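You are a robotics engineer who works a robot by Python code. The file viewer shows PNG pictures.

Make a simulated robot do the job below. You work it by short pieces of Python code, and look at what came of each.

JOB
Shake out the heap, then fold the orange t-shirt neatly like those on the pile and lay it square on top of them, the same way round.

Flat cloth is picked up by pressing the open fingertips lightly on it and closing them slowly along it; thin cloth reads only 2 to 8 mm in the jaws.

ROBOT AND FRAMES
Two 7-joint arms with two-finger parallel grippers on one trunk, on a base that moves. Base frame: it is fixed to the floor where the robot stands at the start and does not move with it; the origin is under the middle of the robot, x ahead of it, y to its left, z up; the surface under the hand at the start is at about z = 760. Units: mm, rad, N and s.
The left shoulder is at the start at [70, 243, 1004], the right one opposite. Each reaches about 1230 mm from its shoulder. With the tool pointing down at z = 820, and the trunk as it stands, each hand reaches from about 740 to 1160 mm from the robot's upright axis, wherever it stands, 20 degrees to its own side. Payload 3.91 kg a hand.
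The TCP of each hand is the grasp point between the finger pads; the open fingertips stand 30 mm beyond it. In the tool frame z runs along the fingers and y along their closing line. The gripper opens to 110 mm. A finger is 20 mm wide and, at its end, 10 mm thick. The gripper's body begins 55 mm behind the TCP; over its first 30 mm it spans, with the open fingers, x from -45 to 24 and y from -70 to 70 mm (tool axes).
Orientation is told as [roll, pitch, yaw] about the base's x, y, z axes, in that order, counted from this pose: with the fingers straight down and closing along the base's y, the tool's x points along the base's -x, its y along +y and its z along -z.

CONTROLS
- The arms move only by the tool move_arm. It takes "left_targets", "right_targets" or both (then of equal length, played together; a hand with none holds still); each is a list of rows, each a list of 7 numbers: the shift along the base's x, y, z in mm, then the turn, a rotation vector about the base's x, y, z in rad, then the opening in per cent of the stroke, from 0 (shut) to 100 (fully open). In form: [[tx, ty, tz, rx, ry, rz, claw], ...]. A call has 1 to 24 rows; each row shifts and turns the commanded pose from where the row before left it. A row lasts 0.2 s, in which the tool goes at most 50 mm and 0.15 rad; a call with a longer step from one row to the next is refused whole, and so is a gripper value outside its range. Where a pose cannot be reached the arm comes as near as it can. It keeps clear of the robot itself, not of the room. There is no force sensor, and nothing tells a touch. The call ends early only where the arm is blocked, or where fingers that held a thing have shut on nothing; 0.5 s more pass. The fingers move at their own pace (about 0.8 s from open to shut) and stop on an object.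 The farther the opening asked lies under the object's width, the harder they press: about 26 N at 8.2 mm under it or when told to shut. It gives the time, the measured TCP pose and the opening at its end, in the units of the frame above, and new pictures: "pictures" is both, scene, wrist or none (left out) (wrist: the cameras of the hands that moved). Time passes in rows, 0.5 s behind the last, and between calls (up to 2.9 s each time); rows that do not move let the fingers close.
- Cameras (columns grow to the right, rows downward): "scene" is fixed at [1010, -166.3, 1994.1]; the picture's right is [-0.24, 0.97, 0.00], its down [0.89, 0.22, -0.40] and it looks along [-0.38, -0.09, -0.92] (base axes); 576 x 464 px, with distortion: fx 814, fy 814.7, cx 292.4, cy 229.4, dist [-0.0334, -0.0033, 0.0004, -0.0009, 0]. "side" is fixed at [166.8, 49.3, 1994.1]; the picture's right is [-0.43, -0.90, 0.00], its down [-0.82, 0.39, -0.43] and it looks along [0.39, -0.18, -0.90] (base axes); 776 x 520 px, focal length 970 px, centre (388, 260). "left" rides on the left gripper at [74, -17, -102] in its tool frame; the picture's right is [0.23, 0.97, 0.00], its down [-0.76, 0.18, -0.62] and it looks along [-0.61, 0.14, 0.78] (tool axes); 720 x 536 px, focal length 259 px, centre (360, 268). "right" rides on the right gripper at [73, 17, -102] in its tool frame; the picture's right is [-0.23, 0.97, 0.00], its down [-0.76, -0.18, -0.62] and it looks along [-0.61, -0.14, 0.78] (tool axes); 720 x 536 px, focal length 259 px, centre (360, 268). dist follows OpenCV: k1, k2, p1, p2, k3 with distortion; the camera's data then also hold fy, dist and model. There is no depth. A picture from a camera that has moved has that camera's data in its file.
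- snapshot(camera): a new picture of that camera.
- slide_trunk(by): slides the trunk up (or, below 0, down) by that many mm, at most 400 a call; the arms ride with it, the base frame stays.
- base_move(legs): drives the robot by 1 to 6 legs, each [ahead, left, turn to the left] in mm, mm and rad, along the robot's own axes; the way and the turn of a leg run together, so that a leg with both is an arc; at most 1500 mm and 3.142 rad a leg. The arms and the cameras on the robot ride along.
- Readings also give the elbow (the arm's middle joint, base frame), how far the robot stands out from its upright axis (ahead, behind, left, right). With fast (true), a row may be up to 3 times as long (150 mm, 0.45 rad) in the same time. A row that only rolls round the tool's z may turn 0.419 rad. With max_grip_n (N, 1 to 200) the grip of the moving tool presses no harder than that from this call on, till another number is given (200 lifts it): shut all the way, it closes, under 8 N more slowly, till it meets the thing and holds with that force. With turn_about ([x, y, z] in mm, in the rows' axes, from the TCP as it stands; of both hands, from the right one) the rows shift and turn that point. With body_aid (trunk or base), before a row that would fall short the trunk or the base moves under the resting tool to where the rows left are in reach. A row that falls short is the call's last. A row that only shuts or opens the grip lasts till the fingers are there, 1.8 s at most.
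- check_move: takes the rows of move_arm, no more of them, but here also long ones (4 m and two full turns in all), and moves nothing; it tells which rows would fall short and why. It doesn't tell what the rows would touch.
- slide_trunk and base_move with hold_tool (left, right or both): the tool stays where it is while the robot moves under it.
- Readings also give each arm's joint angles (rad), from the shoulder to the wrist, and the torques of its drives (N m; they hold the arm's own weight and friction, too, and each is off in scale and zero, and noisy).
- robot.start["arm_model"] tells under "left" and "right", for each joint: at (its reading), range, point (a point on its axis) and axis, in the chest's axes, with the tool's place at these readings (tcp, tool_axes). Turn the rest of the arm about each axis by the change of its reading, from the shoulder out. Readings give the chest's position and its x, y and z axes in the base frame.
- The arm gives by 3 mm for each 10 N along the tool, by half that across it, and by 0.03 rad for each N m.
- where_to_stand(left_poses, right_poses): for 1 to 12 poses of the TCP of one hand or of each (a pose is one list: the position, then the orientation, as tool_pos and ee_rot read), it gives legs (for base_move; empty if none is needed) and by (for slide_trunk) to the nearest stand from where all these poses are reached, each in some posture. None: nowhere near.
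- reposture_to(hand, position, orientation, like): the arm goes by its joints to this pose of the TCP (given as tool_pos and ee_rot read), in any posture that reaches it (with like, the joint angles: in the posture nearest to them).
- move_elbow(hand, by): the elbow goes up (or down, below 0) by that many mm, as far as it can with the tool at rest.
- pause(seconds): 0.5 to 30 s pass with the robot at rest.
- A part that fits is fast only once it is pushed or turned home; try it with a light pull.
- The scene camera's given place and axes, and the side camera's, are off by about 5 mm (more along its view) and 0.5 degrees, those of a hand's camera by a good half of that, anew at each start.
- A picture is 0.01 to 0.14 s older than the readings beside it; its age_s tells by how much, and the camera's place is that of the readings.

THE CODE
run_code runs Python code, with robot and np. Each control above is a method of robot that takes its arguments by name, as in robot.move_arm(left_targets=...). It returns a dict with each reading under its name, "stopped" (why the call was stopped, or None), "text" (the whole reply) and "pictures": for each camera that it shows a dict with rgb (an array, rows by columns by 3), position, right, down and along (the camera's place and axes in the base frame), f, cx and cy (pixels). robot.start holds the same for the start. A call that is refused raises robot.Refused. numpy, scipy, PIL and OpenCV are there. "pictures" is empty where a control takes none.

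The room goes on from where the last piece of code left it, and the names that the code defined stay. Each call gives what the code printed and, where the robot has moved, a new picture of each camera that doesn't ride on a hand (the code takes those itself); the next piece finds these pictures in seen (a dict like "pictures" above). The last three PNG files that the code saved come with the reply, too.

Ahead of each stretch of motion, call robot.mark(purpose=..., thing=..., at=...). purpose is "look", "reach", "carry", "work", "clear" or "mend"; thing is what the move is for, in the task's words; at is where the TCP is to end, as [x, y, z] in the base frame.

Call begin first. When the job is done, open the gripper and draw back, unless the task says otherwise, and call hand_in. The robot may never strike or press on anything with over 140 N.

Request:
begin()

```text
The code runs in /workdir/runs/start0.
time_s: 0.0
left_tool_pos: [807.8, 49.2, 1021.0]
left_ee_rot: [0.004, 0.002, 0.002]
left_width: 110.0
left_joint angles: [1.868, 0.51, -1.585, 1.59, 1.826, -1.693, 1.094]
left_joint torques: [61.25, -5.53, 21.5, -6.43, 1.03, 0.83, -0.5]
left_elbow: [539.0, 474.0, 1146.0]
right_tool_pos: [591.6, -445.7, 1084.4]
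right_ee_rot: [0.0, 0.002, 0.0]
right_width: 110.0
right_joint angles: [2.63, 1.225, -2.234, 2.026, -1.14, 1.747, -2.416]
right_joint torques: [22.39, -31.66, 16.82, -3.17, -0.42, 0.36, 0.32]
right_elbow: [193.0, -741.0, 1176.0]
trunk travel left (down, up): [-449.0, 491.0]
robot x, y, heading: [-2.3, -0.7, -0.001]
stands out: [870.0, 270.0, 550.0, 840.0]
chest position: [8.7, -2.7, 1003.1]
chest axes: [[1.0, 0.0001, -0.0087], [-0.0001, 1.0, 0.0027], [0.0087, -0.0027, 1.0]]
at 0 s; pictures: scene, side
```

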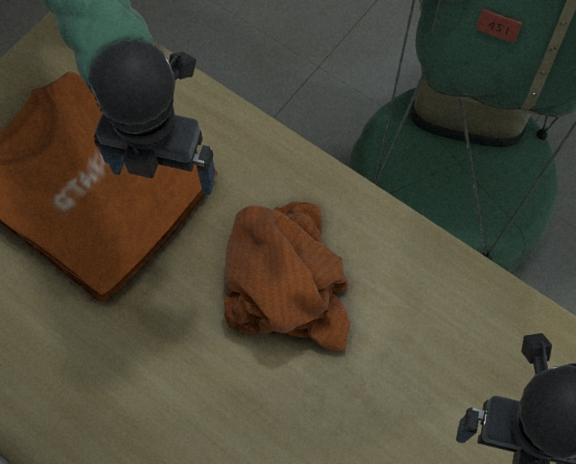

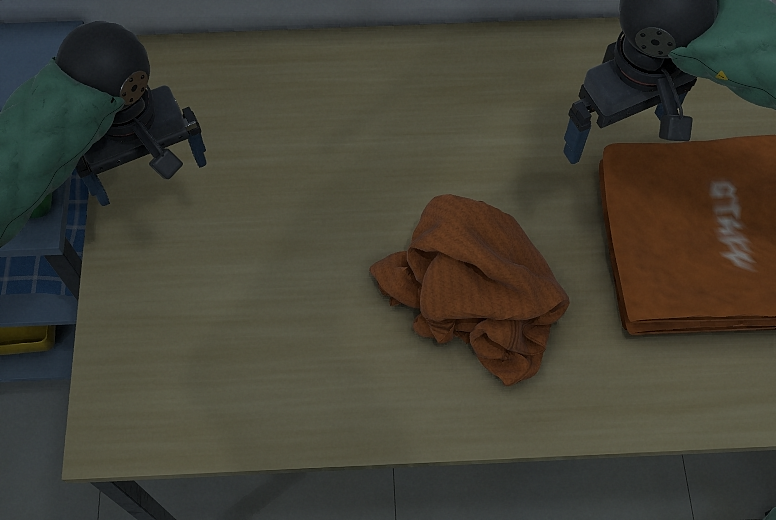

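```python
import cv2, numpy as np, json
from PIL import Image
print({k:(v if k not in('pictures','arm_model','text') else '...') for k,v in robot.start.items()})
print(robot.start['arm_model'])
for k,p in robot.start['pictures'].items():
    print(k,{a:b for a,b in p.items() if a!='rgb'})
pl=robot.snapshot(camera='left'); pr=robot.snapshot(camera='right')
print(pl.keys())
for r in (pl,pr):
  for k,p in r['pictures'].items():
    print(k,{a:b for a,b in p.items() if a!='rgb'})
    Image.fromarray(p['rgb']).save(k+'.png')
```

```text
{'stopped': None, 'text': '...', 'time_s': 0.0, 'left_tool_pos': [807.8, 49.2, 1021.0], 'left_ee_rot': [0.004, 0.002, 0.002], 'left_width': 110.0, 'left_joint angles': [1.868, 0.51, -1.585, 1.59, 1.826, -1.693, 1.094], 'left_joint torques': [61.25, -5.53, 21.5, -6.43, 1.03, 0.83, -0.5], 'left_elbow': [539.0, 474.0, 1146.0], 'right_tool_pos': [591.6, -445.7, 1084.4], 'right_ee_rot': [0.0, 0.002, 0.0], 'right_width': 110.0, 'right_joint angles': [2.63, 1.225, -2.234, 2.026, -1.14, 1.747, -2.416], 'right_joint torques': [22.39, -31.66, 16.82, -3.17, -0.42, 0.36, 0.32], 'right_elbow': [193.0, -741.0, 1176.0], 'trunk travel left (down, up)': [-449.0, 491.0], 'robot x, y, heading': [-2.3, -0.7, -0.001], 'stands out': [870.0, 270.0, 550.0, 840.0], 'chest position': [8.7, -2.7, 1003.1], 'chest axes': [[1.0, 0.0001, -0.0087], [-0.0001, 1.0, 0.0027], [0.0087, -0.0027, 1.0]], 'pictures': '...', 'arm_model': '...'}
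{'left': {'at': [1.86715, 0.51016, -1.58424, 1.58912, 1.82631, -1.69332, 1.09432], 'range': [[-1.15192, 2.96706], [-0.40143, 2.56563], [-2.56563, 2.56563], [0.03491, 2.51327], [-2.86234, 2.86234], [-2.00713, 2.00713], [-3.00197, 3.00197]], 'point': [[61.3, 158.5, 0.9], [61.3, 245.2, 0.6], [196.3, 324.5, 42.9], [528.9, 477.3, 146.7], [632.7, 354.1, 177.5], [786.9, 55.0, 222.1], [787.8, 54.9, 167.1]], 'axis': [[0.0, -1.0, 0.0027], [-0.3003, 0.0026, 0.9538], [-0.8324, -0.4891, -0.2608], [0.2941, 0.0091, -0.9557], [-0.4544, 0.881, -0.1314], [-0.8879, -0.4599, -0.0132], [-0.016, 0.0022, 0.9999]], 'slides': [False, False, False, False, False, False, False], 'tcp': [790.0, 54.6, 32.1], 'tool_axes': [[-0.9999, -0.0014, -0.016], [-0.0013, 1.0, -0.0022], [0.016, -0.0022, -0.9999]]}, 'right': {'at': [2.62934, 1.22522, -2.23455, 2.02545, -1.14022, 1.74725, -2.41641], 'range': [[-1.15192, 2.96706], [-0.40143, 2.56563], [-2.56563, 2.56563], [0.03491, 2.51327], [-2.86234, 2.86234], [-2.00713, 2.00713], [-3.00197, 3.00197]], 'point': [[61.3, -153.2, 1.7], [61.3, -239.8, 1.9], [87.8, -392.3, 50.5], [183.0, -738.3, 176.8], [320.3, -660.9, 221.9], [569.6, -439.1, 284.4], [570.5, -439.3, 229.4]], 'axis': [[0.0, -1.0, 0.0027], [0.8759, -0.0013, -0.4825], [0.1634, -0.9401, 0.2992], [-0.4103, 0.211, 0.8872], [0.7343, 0.6534, 0.1841], [-0.6627, 0.7487, -0.0141], [0.0159, -0.0047, -0.9999]], 'slides': [False, False, False, False, False, False, False], 'tcp': [572.6, -440.0, 94.4], 'tool_axes': [[-0.9999, 0.0005, -0.0159], [0.0006, 1.0, -0.0047], [0.0159, -0.0047, -0.9999]]}}
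scene {'position': array([1010. , -166.3, 1994.1]), 'right': array([-0.2392,  0.971 ,  0.    ]), 'down': array([ 0.8915,  0.2196, -0.3962]), 'along': array([-0.3847, -0.0948, -0.9182]), 'f': 814.0, 'cx': 292.4, 'cy': 229.4, 'fy': 814.7, 'dist': array([-0.0334, -0.0033,  0.0004, -0.0009,  0.    ]), 'model': 'radial', 'age_s': 0.08}
right {'position': array([ 517.7, -427.7, 1187.1]), 'right': array([0.2283, 0.9736, 0.001 ]), 'down': array([ 0.7623, -0.1794,  0.6218]), 'along': array([ 0.6055, -0.1411, -0.7832]), 'f': 258.9, 'cx': 360.0, 'cy': 268.0, 'age_s': 0.022}
left {'position': array([ 734.3,   31.3, 1124.4]), 'right': array([-0.228 ,  0.9736,  0.0044]), 'down': array([0.7624, 0.1757, 0.6229]), 'along': array([ 0.6057,  0.1454, -0.7823]), 'f': 258.9, 'cx': 360.0, 'cy': 268.0, 'age_s': 0.02}
side {'position': array([ 166.8,   49.3, 1994.1]), 'right': array([-0.4306, -0.9025,  0.    ]), 'down': array([-0.8157,  0.3892, -0.428 ]), 'along': array([ 0.3863, -0.1843, -0.9038]), 'f': 970.3, 'cx': 388.0, 'cy': 260.0, 'age_s': 0.115}
dict_keys(['stopped', 'text', 'taken', 'pictures'])
left {'position': array([ 734.3,   31.3, 1124.4]), 'right': array([-0.228 ,  0.9736,  0.0044]), 'down': array([0.7624, 0.1757, 0.6229]), 'along': array([ 0.6057,  0.1454, -0.7823]), 'f': 258.9, 'cx': 360.0, 'cy': 268.0, 'age_s': 0.02}
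right {'position': array([ 517.7, -427.7, 1187.1]), 'right': array([0.2283, 0.9736, 0.001 ]), 'down': array([ 0.7623, -0.1794,  0.6218]), 'along': array([ 0.6055, -0.1411, -0.7832]), 'f': 258.9, 'cx': 360.0, 'cy': 268.0, 'age_s': 0.022}
at 0 s; pictures: left.png, right.png
```

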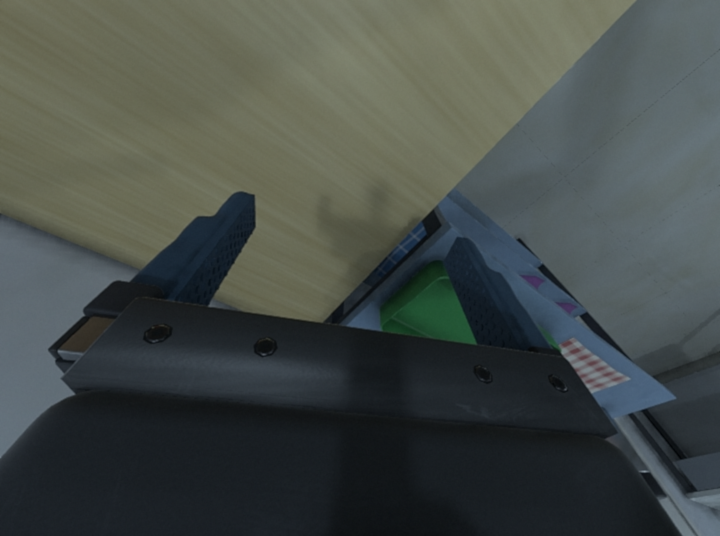

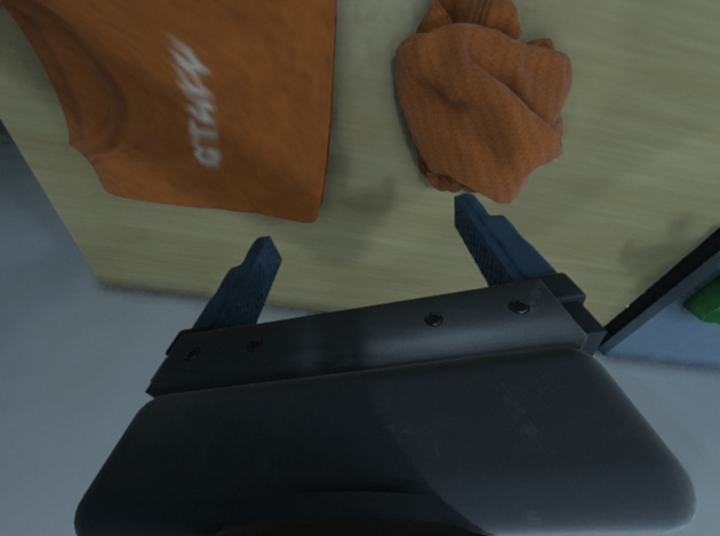

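```python
def proj(p,P):
    P=np.asarray(P,float); d=P-p['position']
    x=d@p['right']; y=d@p['down']; z=d@p['along']
    x=x/z; y=y/z
    if 'dist' in p and p['dist'] is not None:
        k1,k2,p1,p2,k3=p['dist']; r2=x*x+y*y; g=1+k1*r2+k2*r2*r2+k3*r2**3
        x,y=x*g+2*p1*x*y+p2*(r2+2*x*x), y*g+p1*(r2+2*y*y)+2*p2*x*y
    u=p['f']*x+p['cx']; v=p.get('fy',p['f'])*y+p['cy']
    u=np.where(z>0,u,-1e4)
    return np.stack([u,v],-1)
def ray(p,u,v):
    x=(u-p['cx'])/p['f']; y=(v-p['cy'])/p.get('fy',p['f'])
    if 'dist' in p and p['dist'] is not None:
        K=np.array([[p['f'],0,p['cx']],[0,p['fy'],p['cy']],[0,0,1]])
        x,y=cv2.undistortPoints(np.array([[[u,v]]],float),K,np.array(p['dist']))[0,0]
    d=x*p['right']+y*p['down']+p['along']; return d/np.linalg.norm(d)
def hit(p,u,v,z=760):
    d=ray(p,u,v); return p['position']+d*(z-p['position'][2])/d[2]
def tri(*obs):
    A=np.zeros((3,3));b=np.zeros(3)
    for p,u,v in obs:
        d=ray(p,u,v); M=np.eye(3)-np.outer(d,d); A+=M; b+=M@p['position']
    X=np.linalg.solve(A,b)
    return X,[float(np.linalg.norm(np.cross(X-p['position'],ray(p,u,v)))) for p,u,v in obs]
def top(p,z=760,xr=(100,1400),yr=(-900,700),s=0.6,grid=100,gain=1.4):
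    # x up, y left
    H=int((xr[1]-xr[0])*s);W=int((yr[1]-yr[0])*s)
    X=xr[1]-(np.arange(H)+.5)/s; Y=yr[1]-(np.arange(W)+.5)/s
    G=np.stack(np.broadcast_arrays(X[:,None],Y[None,:],z),-1)
    uv=proj(p,G).astype(np.float32)
    im=cv2.remap(p['rgb'],uv[...,0],uv[...,1],cv2.INTER_CUBIC)
    im=np.clip(im*gain,0,255).astype(np.uint8)
    if grid:
        o=im.copy()
        for x in range(int(np.ceil(xr[0]/grid)*grid),xr[1],grid):
            r=int((xr[1]-x)*s); cv2.line(o,(0,r),(W,r),(255,255,255),1)
        for y in range(int(np.ceil(yr[0]/grid)*grid),yr[1],grid):
            c=int((yr[1]-y)*s); cv2.line(o,(c,0),(c,H),(255,255,255),1)
        im=cv2.addWeighted(im,0.8,o,0.2,0)
        for x in range(int(np.ceil(xr[0]/grid)*grid),xr[1],grid):
            cv2.putText(im,str(x),(2,int((xr[1]-x)*s)-2),0,0.4,(255,255,0),1)
        for y in range(int(np.ceil(yr[0]/grid)*grid),yr[1],grid):
            cv2.putText(im,str(y),(int((yr[1]-y)*s)+2,12),0,0.4,(255,255,0),1)
    return im
def save(im,n): Image.fromarray(im).save(n+'.png')
S0=dict(robot.start['pictures'])
save(top(S0['scene']),'a');save(top(S0['side']),'b');save(top(S0['left']),'c')
```

```text
at 0 s; pictures: a.png, b.png, c.png
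```

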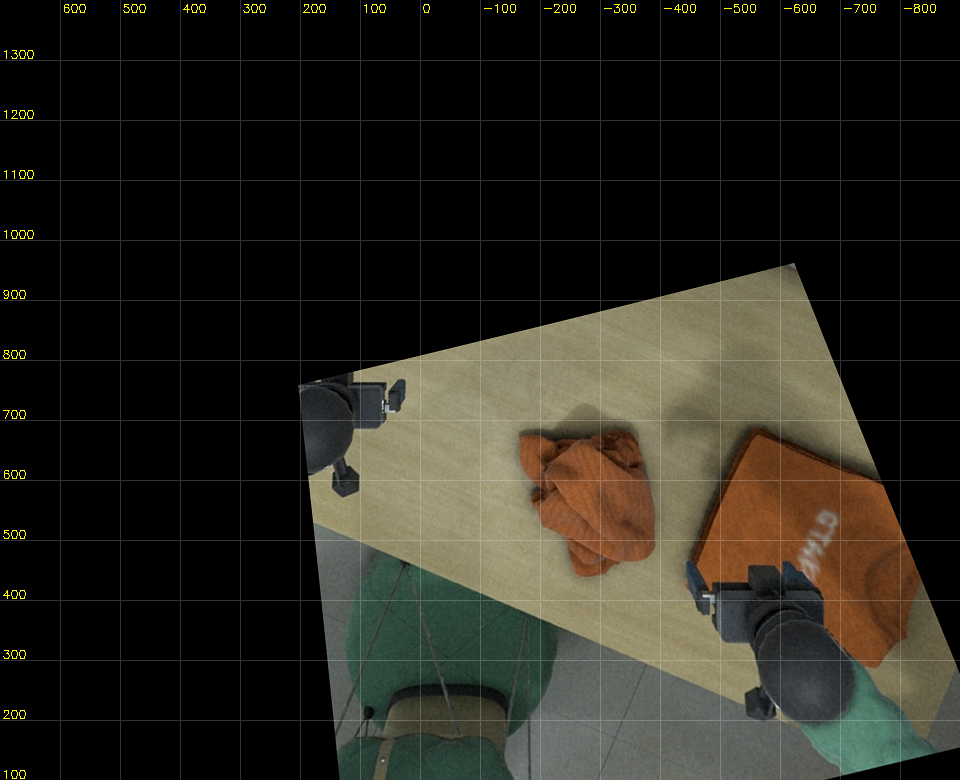

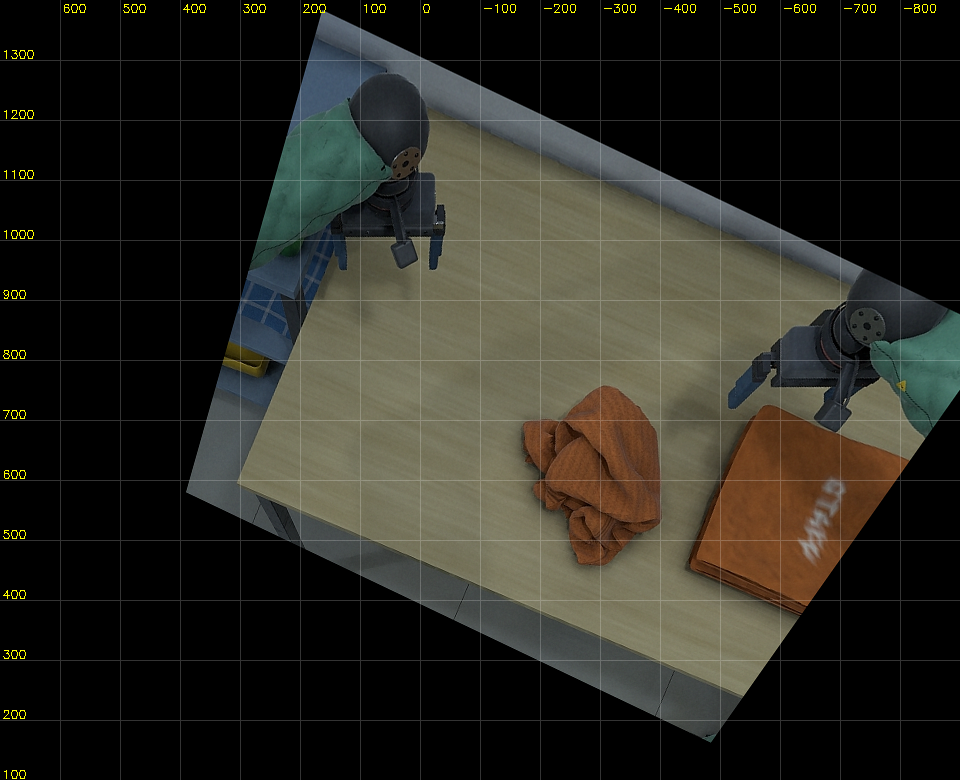

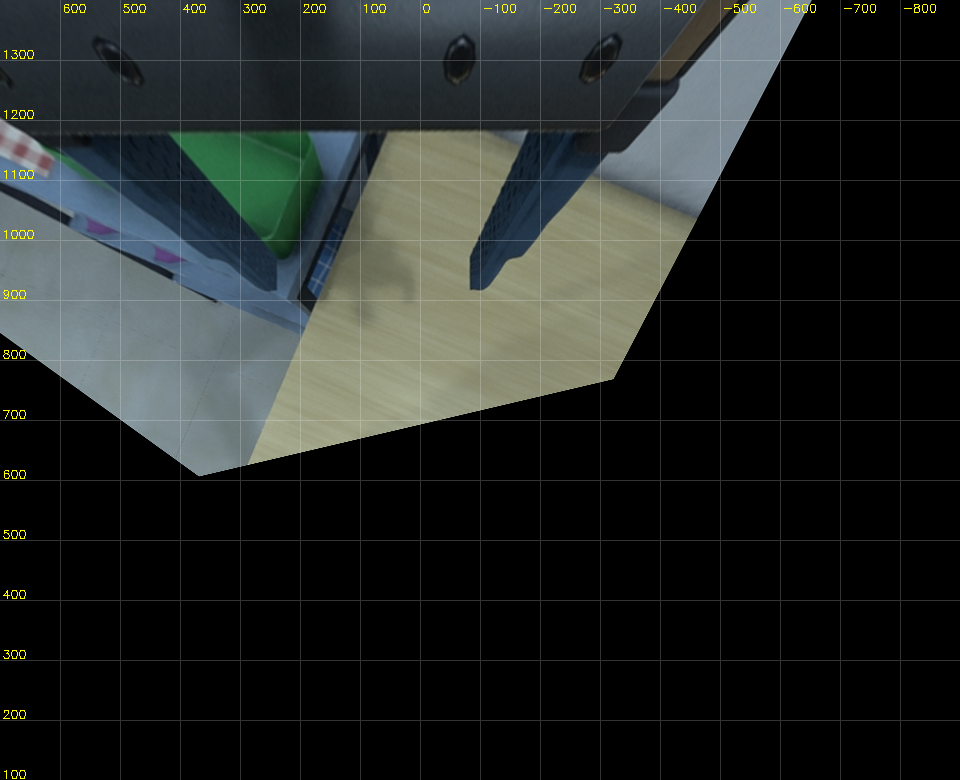

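```python
def crop(p,x0,y0,x1,y1,s=4,gain=1.6,gam=1.0):
    im=p['rgb'][y0:y1,x0:x1]
    im=cv2.resize(im,None,fx=s,fy=s,interpolation=cv2.INTER_CUBIC)
    return np.clip(255*(im/255.*gain)**gam,0,255).astype(np.uint8)
save(crop(S0['side'],350,170,600,410,4,1.8),'a')
save(crop(S0['scene'],0,40,380,380,3,1.8),'b')
save(crop(S0['right'],0,0,620,300,2,1.6),'c')
```

```text
at 0 s; pictures: a.png, b.png, c.png
```

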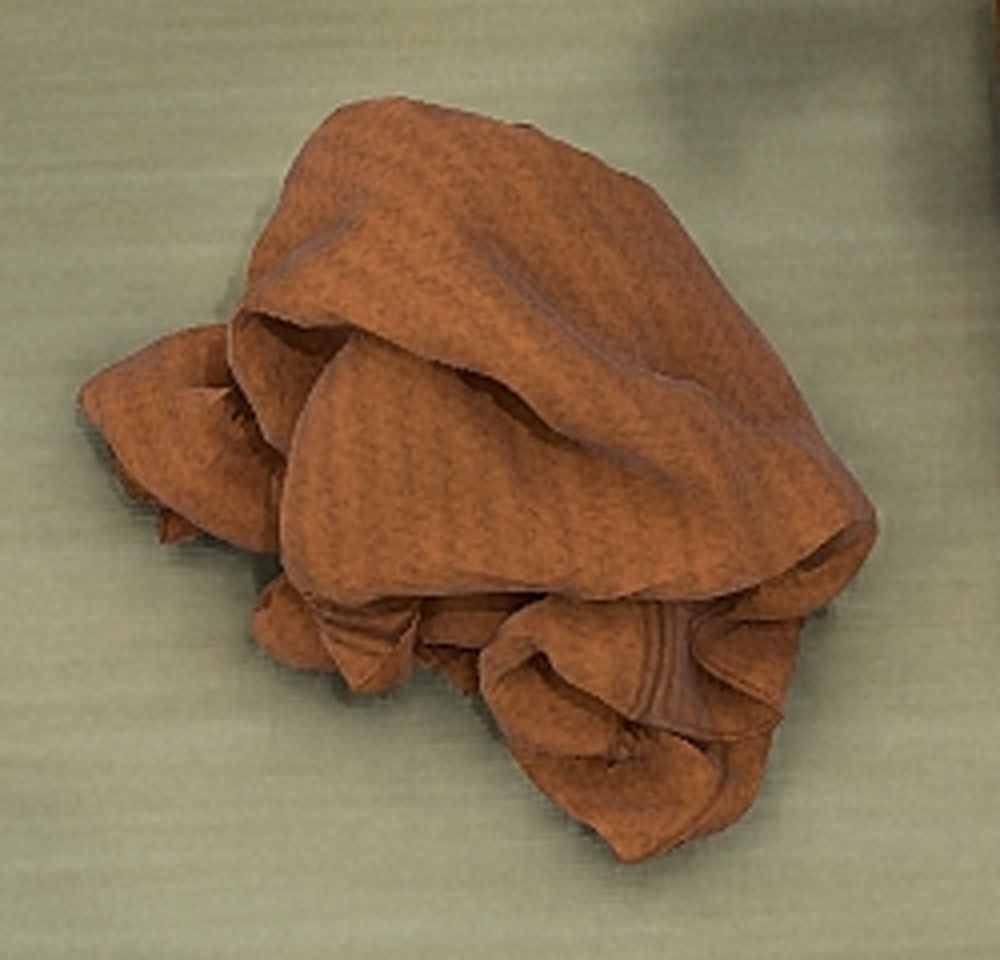

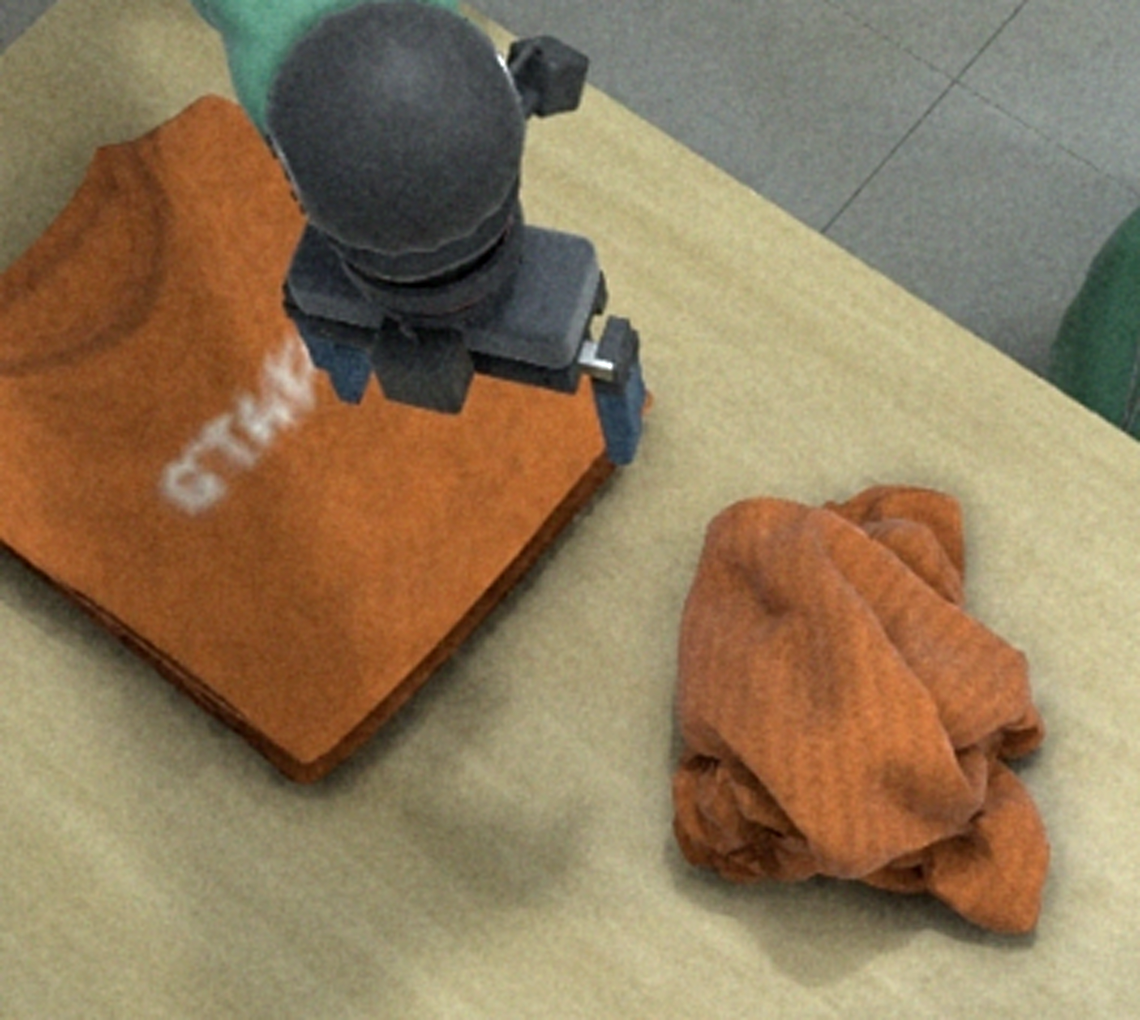

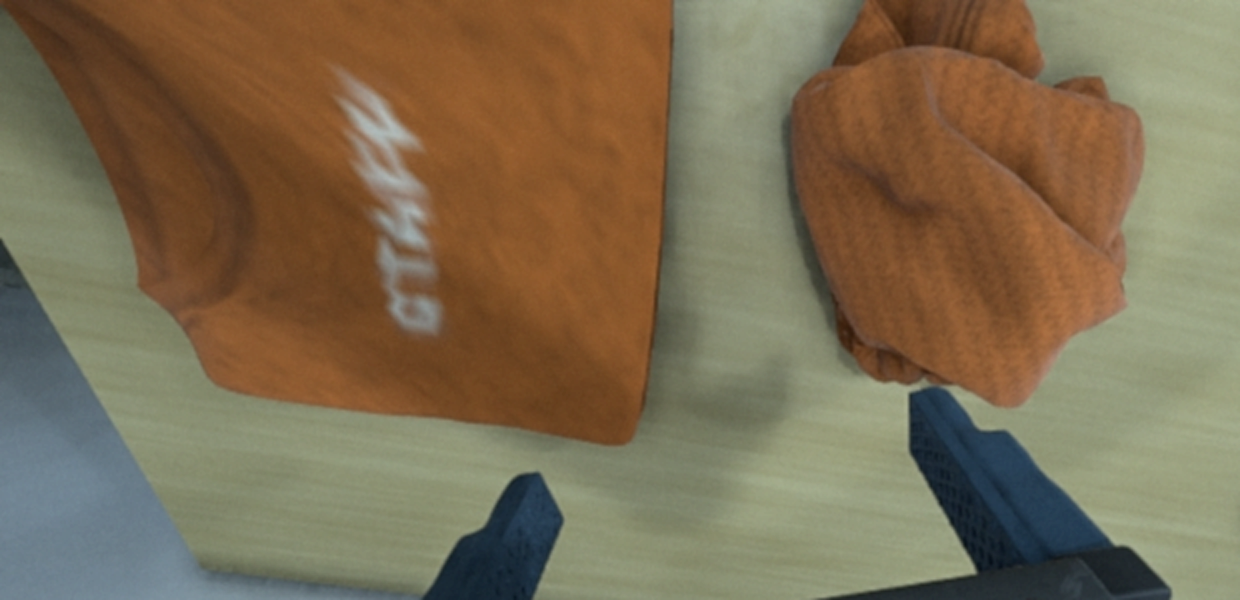

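```python
from scipy.spatial.transform import Rotation as Rot
R0=np.diag([-1.,1,-1])
def toolR(rpy): return Rot.from_euler('xyz',rpy).as_matrix()@R0
def tips(rd,h):
    P=np.array(rd[h+'_tool_pos']);R=toolR(rd[h+'_ee_rot']);w=rd[h+'_width']/2
    return np.array([P+R@np.array([x,s*(w+t),30]) for s in(-1,1) for x in(-10,10) for t in (0,10)])
def overlay(p,pts,box,s=5,gain=1.8):
    im=crop(p,*box,s,gain).copy()
    for q in proj(p,pts):
        cv2.circle(im,(int((q[0]-box[0]+.5)*s),int((q[1]-box[1]+.5)*s)),2,(255,0,0),-1)
    return im
T=np.vstack([tips(robot.start,'left'),tips(robot.start,'right')])
a=overlay(S0['side'],T,(60,100,230,220),5,2.5);b=overlay(S0['side'],T,(540,70,710,190),5,2.5)
save(np.vstack([a,b]),'a')
a=overlay(S0['scene'],T,(80,110,250,220),5,2.5);b=overlay(S0['scene'],T,(400,350,570,460),5,2.5)
save(np.vstack([a,b]),'b')
save(crop(S0['side'],580,120,776,350,5,2.2),'c')
```

```text
at 0 s; pictures: a.png, b.png, c.png
```

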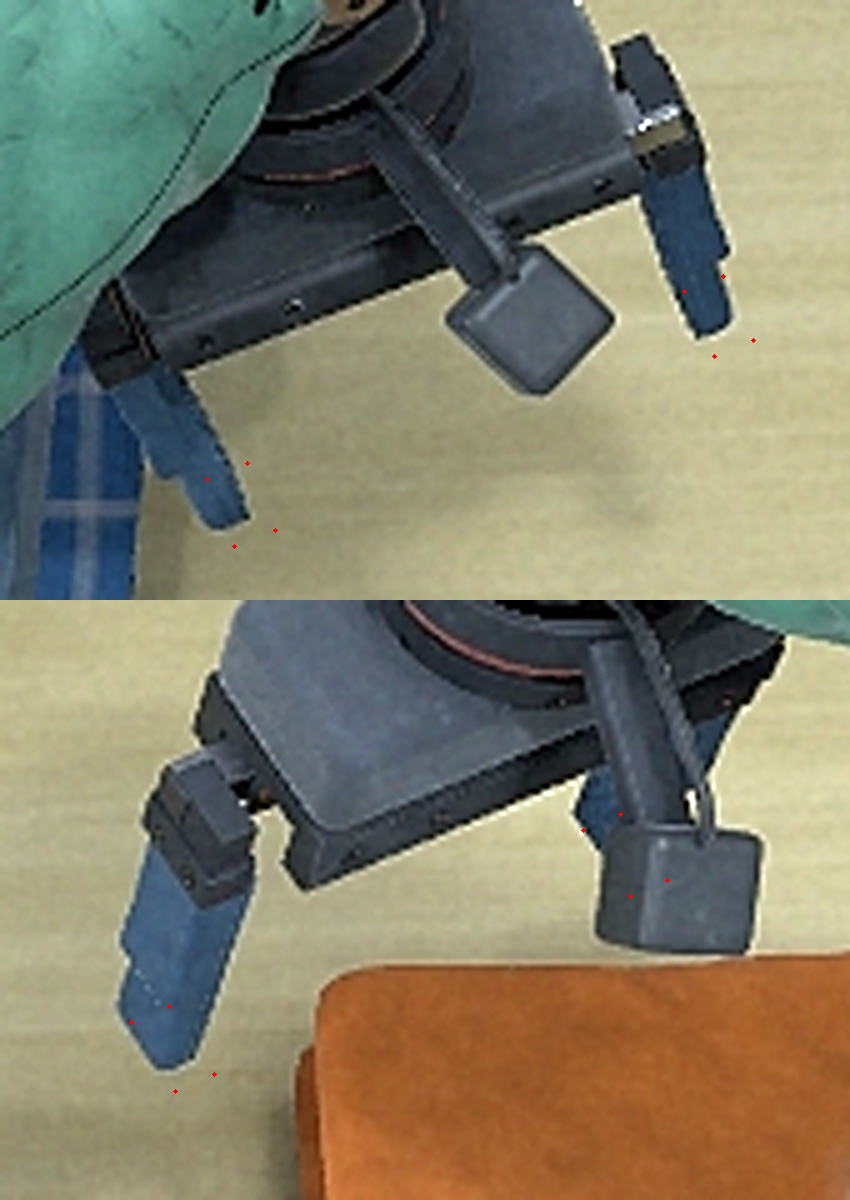

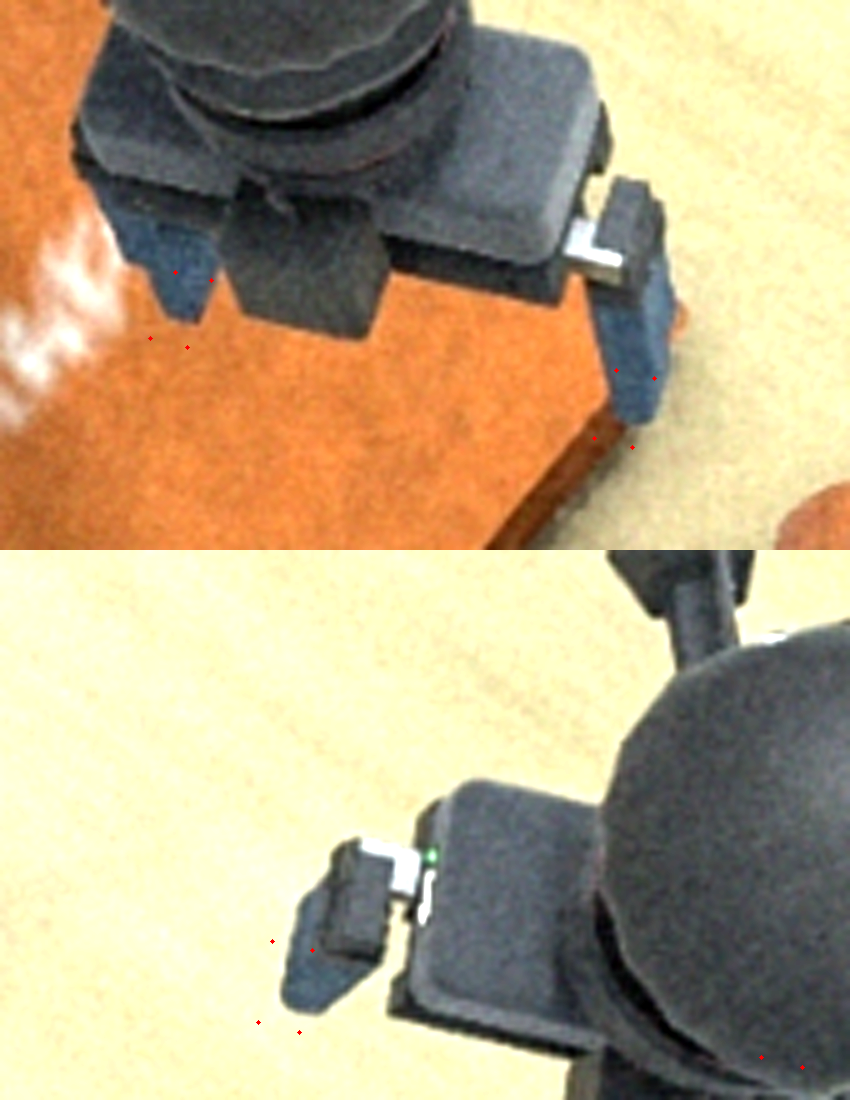

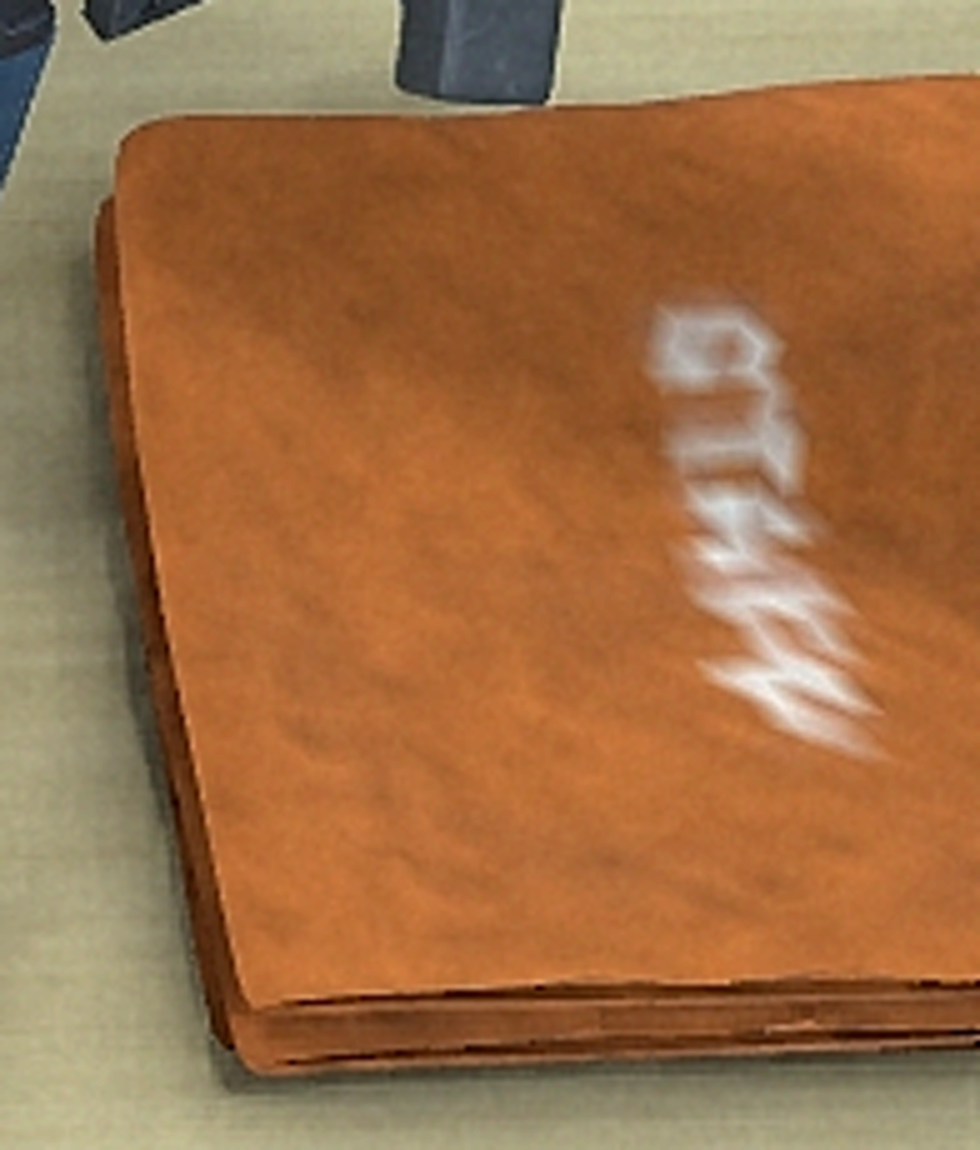

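```python
from scipy.optimize import least_squares
from scipy.ndimage import map_coordinates, gaussian_filter
def edgepts(p,a,b,n=20,w=6):
    im=p['rgb'].astype(float); f=gaussian_filter((im[...,0]+im[...,1])/2-im[...,2],0.8)
    a=np.array(a,float);b=np.array(b,float);d=(b-a)/np.linalg.norm(b-a);nn=np.array([-d[1],d[0]]);out=[]
    for t in np.linspace(0,1,n):
        c=a+(b-a)*t; s=np.arange(-w,w+.01,.25); 
        pr=np.mean([map_coordinates(f,((c+k*d)[None]+s[:,None]*nn)[:,::-1].T,order=1) for k in range(-3,4)],0)
        g=np.abs(np.gradient(gaussian_filter(pr,2))); out.append(c+s[np.argmax(g)]*nn)
    return np.array(out)
E={('side','front'):edgepts(S0['side'],(70,479),(765,446)),
('side','left'):edgepts(S0['side'],(63,470),(87,220)),
('side','far'):edgepts(S0['side'],(160,34),(610,18)),
('scene','front'):edgepts(S0['scene'],(205,74),(565,310)),
('left','left'):edgepts(S0['left'],(630,5),(445,197)),
('left','far'):edgepts(S0['left'],(5,215),(125,266)),
('right','far'):edgepts(S0['right'],(105,285),(205,296)),
('right','right'):edgepts(S0['right'],(4,128),(98,280)),
('right','left'):edgepts(S0['right'],(715,230),(615,320)),
('scene','right'):edgepts(S0['scene'],(4,54),(44,17))}
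th=np.radians(-23);U=np.array([np.cos(th),np.sin(th),0]);V=np.array([-np.sin(th),np.cos(th),0])
for k,e in E.items():
  for z in(760,780):
    P=np.array([hit(S0[k[0]],*q,z) for q in e]);u=P@U;v=P@V
    if k[1] in('front','far'): c=np.polyfit(v,u,1);print(k,z,'u',u.mean().round(1),'at v',v.mean().round(),'slope',c[0].round(4),np.std(u-np.polyval(c,v)).round(1))
    else: c=np.polyfit(u,v,1);print(k,z,'v',v.mean().round(1),'at u',u.mean().round(),'slope',c[0].round(4),np.std(v-np.polyval(c,u)).round(1))
```

```text
('side', 'front') 760 u 425.6 at v 59.0 slope -0.0043 1.5
('side', 'front') 780 u 420.9 at v 59.0 slope -0.0043 1.5
('side', 'left') 760 v 515.1 at u 614.0 slope 0.0055 0.2
('side', 'left') 780 v 508.5 at u 606.0 slope 0.0055 0.1
('side', 'far') 760 u 1130.6 at v 71.0 slope -0.0037 0.2
('side', 'far') 780 u 1114.5 at v 72.0 slope -0.0037 0.2
('scene', 'front') 760 u 418.0 at v -2.0 slope -0.0001 0.2
('scene', 'front') 780 u 427.3 at v 2.0 slope -0.0001 0.2
('left', 'left') 760 v 509.0 at u 576.0 slope 0.0005 0.1
('left', 'left') 780 v 498.4 at u 581.0 slope 0.0005 0.1
('left', 'far') 760 u 1132.3 at v 63.0 slope -0.0107 0.2
('left', 'far') 780 u 1106.6 at v 77.0 slope -0.0107 0.2
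('right', 'far') 760 u 1120.8 at v -578.0 slope 0.007 0.2
('right', 'far') 780 u 1098.5 at v -560.0 slope 0.007 0.2
('right', 'right') 760 v -692.0 at u 938.0 slope 0.0027 0.1
('right', 'right') 780 v -668.5 at u 924.0 slope 0.0027 0.1
('right', 'left') 760 v 512.6 at u 889.0 slope 0.0115 1.3
('right', 'left') 780 v 479.6 at u 877.0 slope 0.0115 1.2
('scene', 'right') 760 v -710.1 at u 553.0 slope 0.0043 0.3
('scene', 'right') 780 v -694.7 at u 560.0 slope 0.0043 0.3
at 0 s; pictures: none, as the robot has not moved
```

```python
r=robot.check_move(left_targets=[[0,100,-200,0,0,0,100]]+[[-50,0,0,0,0,0,100]]*10)
print(r['text'])
r=robot.check_move(left_targets=[[0,100,-200,0,0,0,100]]+[[50,0,0,0,0,0,100]]*10)
print(r['text'])
r=robot.check_move(right_targets=[[0,150,-200,0,0,0,100]]+[[-50,0,0,0,0,0,100]]*6)
print(r['text'])
print(r.keys())
for x in (350,450,550,650):
    r=robot.where_to_stand(left_poses=[[x,200,790,0,0,0],[1100,200,790,0,0,0]],right_poses=[[x,-200,790,0,0,0],[1100,-200,790,0,0,0]])
    print(x,r['text'])
```

```text
left hand would fall short: row 9, 10, 11 (row 9: joint 4 at its end (1 is at the shoulder); short by 47.0 mm and 0.0 rad; the last pose is in reach with the trunk moved by -300.0 mm; with body_aid the robot looks for a place from which the rows are in reach)
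left hand would fall short: row 8, 9, 10, 11 (row 8: the arm is stretched; short by 49.0 mm and 0.0 rad; no clear posture reaches the last pose from here; it does with the base 300.0 mm ahead and 0.0 to the left; with body_aid the robot looks for a place from which the rows are in reach)
right hand would fall short: row 4, 5, 6, 7 (row 4: joint 4 at its end (1 is at the shoulder); short by 14.0 mm and 0.0 rad; the last pose is in reach with the trunk moved by -300.0 mm; with body_aid the robot looks for a place from which the rows are in reach)
dict_keys(['stopped', 'text', 'right hand would fall short', 'pictures'])
350 legs: [[375.0, 0.0, 0.0]]
by: 400.0
450 legs: [[375.0, 0.0, 0.0]]
by: 400.0
550 legs: [[300.0, -225.0, 0.0]]
by: 300.0
650 legs: [[225.0, 0.0, 0.0]]
by: -200.0
at 0 s; pictures: scene, side
```

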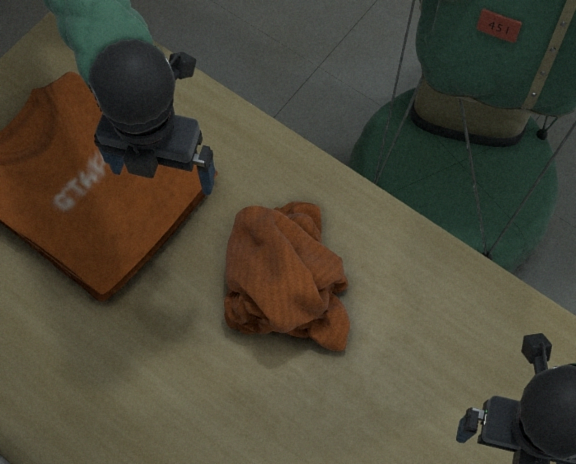

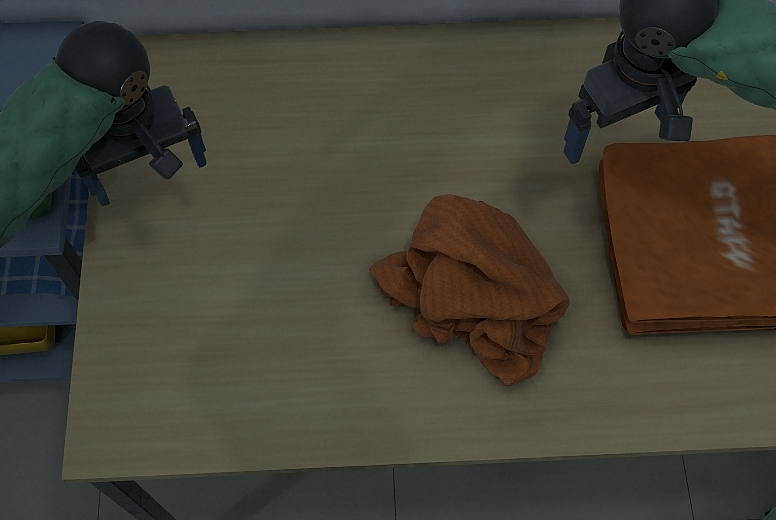

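```python
cams=['scene','side','left','right']
def adj(p,x):
    q=dict(p);R=Rot.from_rotvec(x[3:]).as_matrix();q['position']=p['position']+x[:3]
    for k in('right','down','along'): q[k]=R@p[k]
    return q
def res(x):
    C={c:adj(S0[c],x[6*i:6*i+6]) for i,c in enumerate(cams)}
    z,t,uf,ub,vl,vr=x[24:];Uu=np.array([np.cos(t),np.sin(t),0]);Vv=np.array([-np.sin(t),np.cos(t),0]);r=[]
    for k,e in E.items():
        if k==('right','left'): continue
        P=np.array([hit(C[k[0]],*q,z) for q in e[::3]])
        d={'front':P@Uu-uf,'far':P@Uu-ub,'left':P@Vv-vl,'right':P@Vv-vr}[k[1]]
        r+=list(d/(3 if k==('side','front') else 1.5))
    for i,c in enumerate(cams):
        s=1 if i<2 else .55
        r+=list(x[6*i:6*i+3]/(4*s))+list(x[6*i+3:6*i+6]/(0.005*s))
    r.append((z-760)/6)
    return np.array(r)
x0=np.r_[np.zeros(24),760,th,422,1127,512,-700]
sol=least_squares(res,x0,x_scale=np.r_[np.tile([1,1,1,.001,.001,.001],4),1,.001,1,1,1,1]);X=sol.x
print(X[:24].reshape(4,6).round(4),X[24:].round(3),np.degrees(X[25]),sol.cost)
CORR={'scene':X[:6],'side':X[6:12]}
def fix(name,p): return adj(p,CORR[name]) if name in CORR else p
def B(p): return np.array(p[0]*U+p[1]*V+np.array([0,0,p[2]]))
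def Tb(P): P=np.asarray(P,float); return np.stack([P@U,P@V,P[...,2]],-1)
def topt(p,z=762,ur=(350,1200),vr=(-750,560),s=0.8,grid=100,gain=1.6):
    H=int((ur[1]-ur[0])*s);W=int((vr[1]-vr[0])*s)
    uu=ur[1]-(np.arange(H)+.5)/s; vv=vr[1]-(np.arange(W)+.5)/s
    G=uu[:,None,None]*U+vv[None,:,None]*V+np.array([0,0,z])
    uv=proj(p,G).astype(np.float32)
    im=cv2.remap(p['rgb'],uv[...,0],uv[...,1],cv2.INTER_CUBIC)
    im=np.clip(im*gain,0,255).astype(np.uint8)
    if grid:
        o=im.copy();us=range(int(np.ceil(ur[0]/grid)*grid),ur[1],grid);vs=range(int(np.ceil(vr[0]/grid)*grid),vr[1],grid)
        for x in us: r=int((ur[1]-x)*s); cv2.line(o,(0,r),(W,r),(255,255,255),1)
        for y in vs: c=int((vr[1]-y)*s); cv2.line(o,(c,0),(c,H),(255,255,255),1)
        im=cv2.addWeighted(im,0.85,o,0.15,0)
        for x in us: cv2.putText(im,str(x),(2,int((ur[1]-x)*s)-2),0,0.4,(255,255,0),1)
        for y in vs: cv2.putText(im,str(y),(int((vr[1]-y)*s)+2,12),0,0.4,(255,255,0),1)
    return im
C0={c:adj(S0[c],X[6*i:6*i+6]) for i,c in enumerate(cams)}
Xc,e=tri((C0['side'],604,145),(C0['right'],316,221),(C0['scene'],103,294));print(Tb(Xc),e)
Xc,e=tri((C0['side'],712,186),(C0['right'],200,163),(C0['scene'],56,203));print(Tb(Xc),e)
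for c,n in zip(['scene','side','right'],'abc'): save(topt(C0[c],790,(480,950),(-680,120),1.3,50),n)
```

```text
[[ 1.1116e+00  1.1859e+00 -1.4293e+00  3.3000e-03 -3.9000e-03 -1.4000e-03]
 [-9.5520e-01 -1.2187e+00 -5.1550e-01 -7.0000e-04  1.9000e-03 -3.7000e-03]
 [-9.4520e-01  8.9190e-01 -1.3276e+00  2.1000e-03  1.0000e-03 -7.0000e-04]
 [ 8.9790e-01 -8.8200e-01  1.8555e+00 -2.6000e-03 -1.2000e-03  7.0000e-04]] [ 7.604500e+02 -4.010000e-01  4.229400e+02  1.126518e+03  5.091320e+02
 -6.970150e+02] -22.976434018528636 4.770042948381643
[ 851.27336881 -226.96428118  820.0749858 ] [5.935240007044994, 0.9716145821392426, 6.5473302652151935]
[ 782.65087126 -379.17218717  825.6470858 ] [8.554424471552432, 8.485203340857348, 0.348063870905586]
at 0 s; pictures: a.png, b.png, c.png
```

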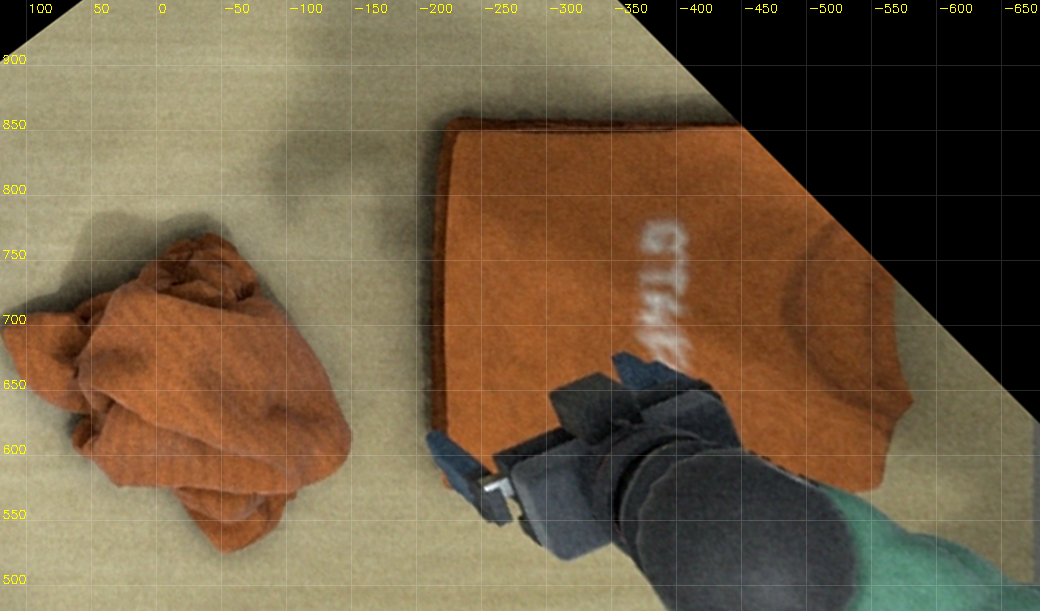

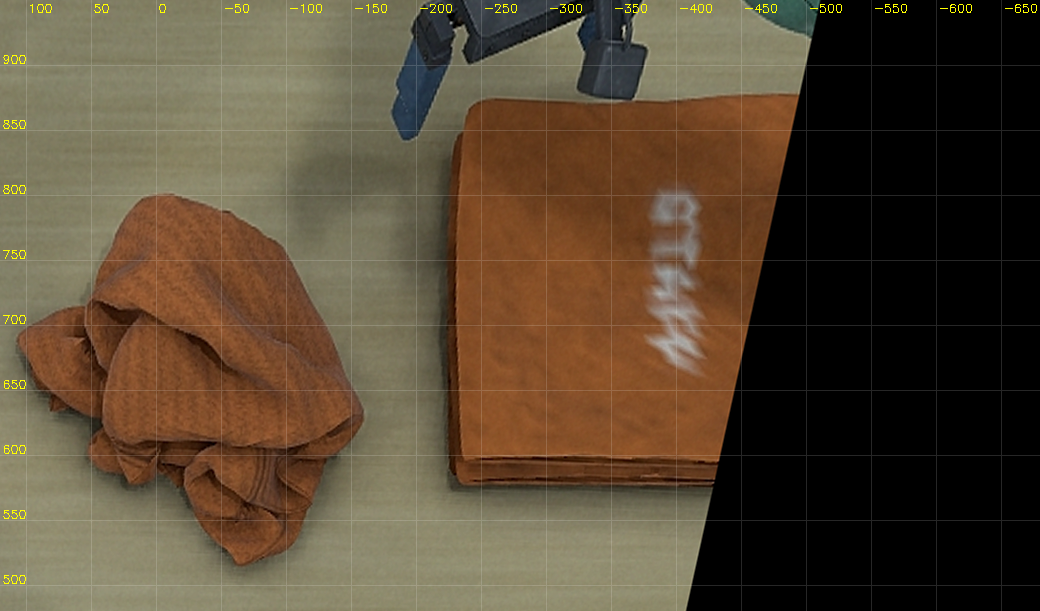

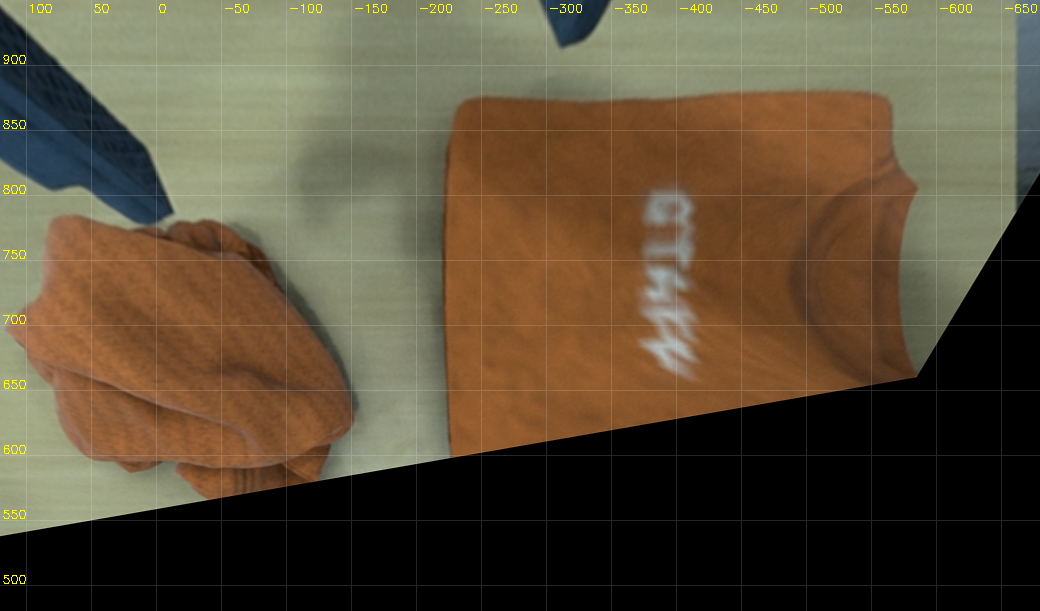

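```python
RT=Rot.from_euler('z',th)
state={}
def upd(r):
    for k,v in r.items():
        if k not in('pictures','text'): state[k]=v
    return r
upd(robot.start)
def pos(h): return Tb(state[h+'_tool_pos'])
def ori(h): return RT.inv()*Rot.from_euler('xyz',state[h+'_ee_rot'])   # table-frame turn from the straight-down pose
def O(yaw=0,pitch=0,roll=0,spin=0):
    # spin about the fingers, then roll, pitch (+ = fingers point ahead), yaw; degrees, table frame
    return Rot.from_euler('z',yaw,degrees=True)*Rot.from_euler('y',-pitch,degrees=True)*Rot.from_euler('x',roll,degrees=True)*Rot.from_euler('z',spin,degrees=True)
def show():
    for h in('left','right'):
        print(h,pos(h).round(1),'rpy',ori(h).as_euler('xyz',degrees=True).round(1),'w',state[h+'_width'],'elb',Tb(state[h+'_elbow']).round(),'q',state[h+'_joint angles'])
    b=state['robot x, y, heading'];print('base',Tb([b[0],b[1],0])[:2].round(),round(np.degrees(b[2]-th),1),'chest z',state['chest position'][2],'t',state['time_s'],'stopped',state['stopped'])
def legs_to(u,v,hd):
    b=state['robot x, y, heading'];d=B([u,v,0])[:2]-np.array(b[:2]);c,s=np.cos(b[2]),np.sin(b[2])
    d=np.array([c*d[0]+s*d[1],-s*d[0]+c*d[1]]);w=th+np.radians(hd)-b[2]
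    if abs(w)>1e-3:
        M=np.array([[np.sin(w),-(1-np.cos(w))],[1-np.cos(w),np.sin(w)]])/w; d=np.linalg.solve(M,d)
    return [[float(d[0]),float(d[1]),float(w)]]
def mark(p,t,at): robot.mark(purpose=p,thing=t,at=[float(x) for x in B(at)])
mark('reach','orange t-shirt',[632,-346,1084])
r=upd(robot.base_move(legs=legs_to(40,100,0)));show()
pr=robot.snapshot(camera='right')['pictures']['right'];P_pile=pr
save(topt(pr,818,(480,950),(-680,120),1.3,50),'a')
```

```text
left [ 849.4  150.6 1021.7] rpy [0.3 0.1 0.1] w 110.0 elb [ 581.  576. 1147.] q [1.868, 0.51, -1.585, 1.588, 1.827, -1.695, 1.094]
right [ 633.2 -344.9 1084.7] rpy [0.1 0.1 0. ] w 110.0 elb [ 235. -640. 1176.] q [2.63, 1.227, -2.234, 2.025, -1.14, 1.749, -2.417]
base [ 43. 101.] -0.1 chest z 1003.1 t 1.7 stopped None
at 2 s; pictures: scene, side, a.png
```

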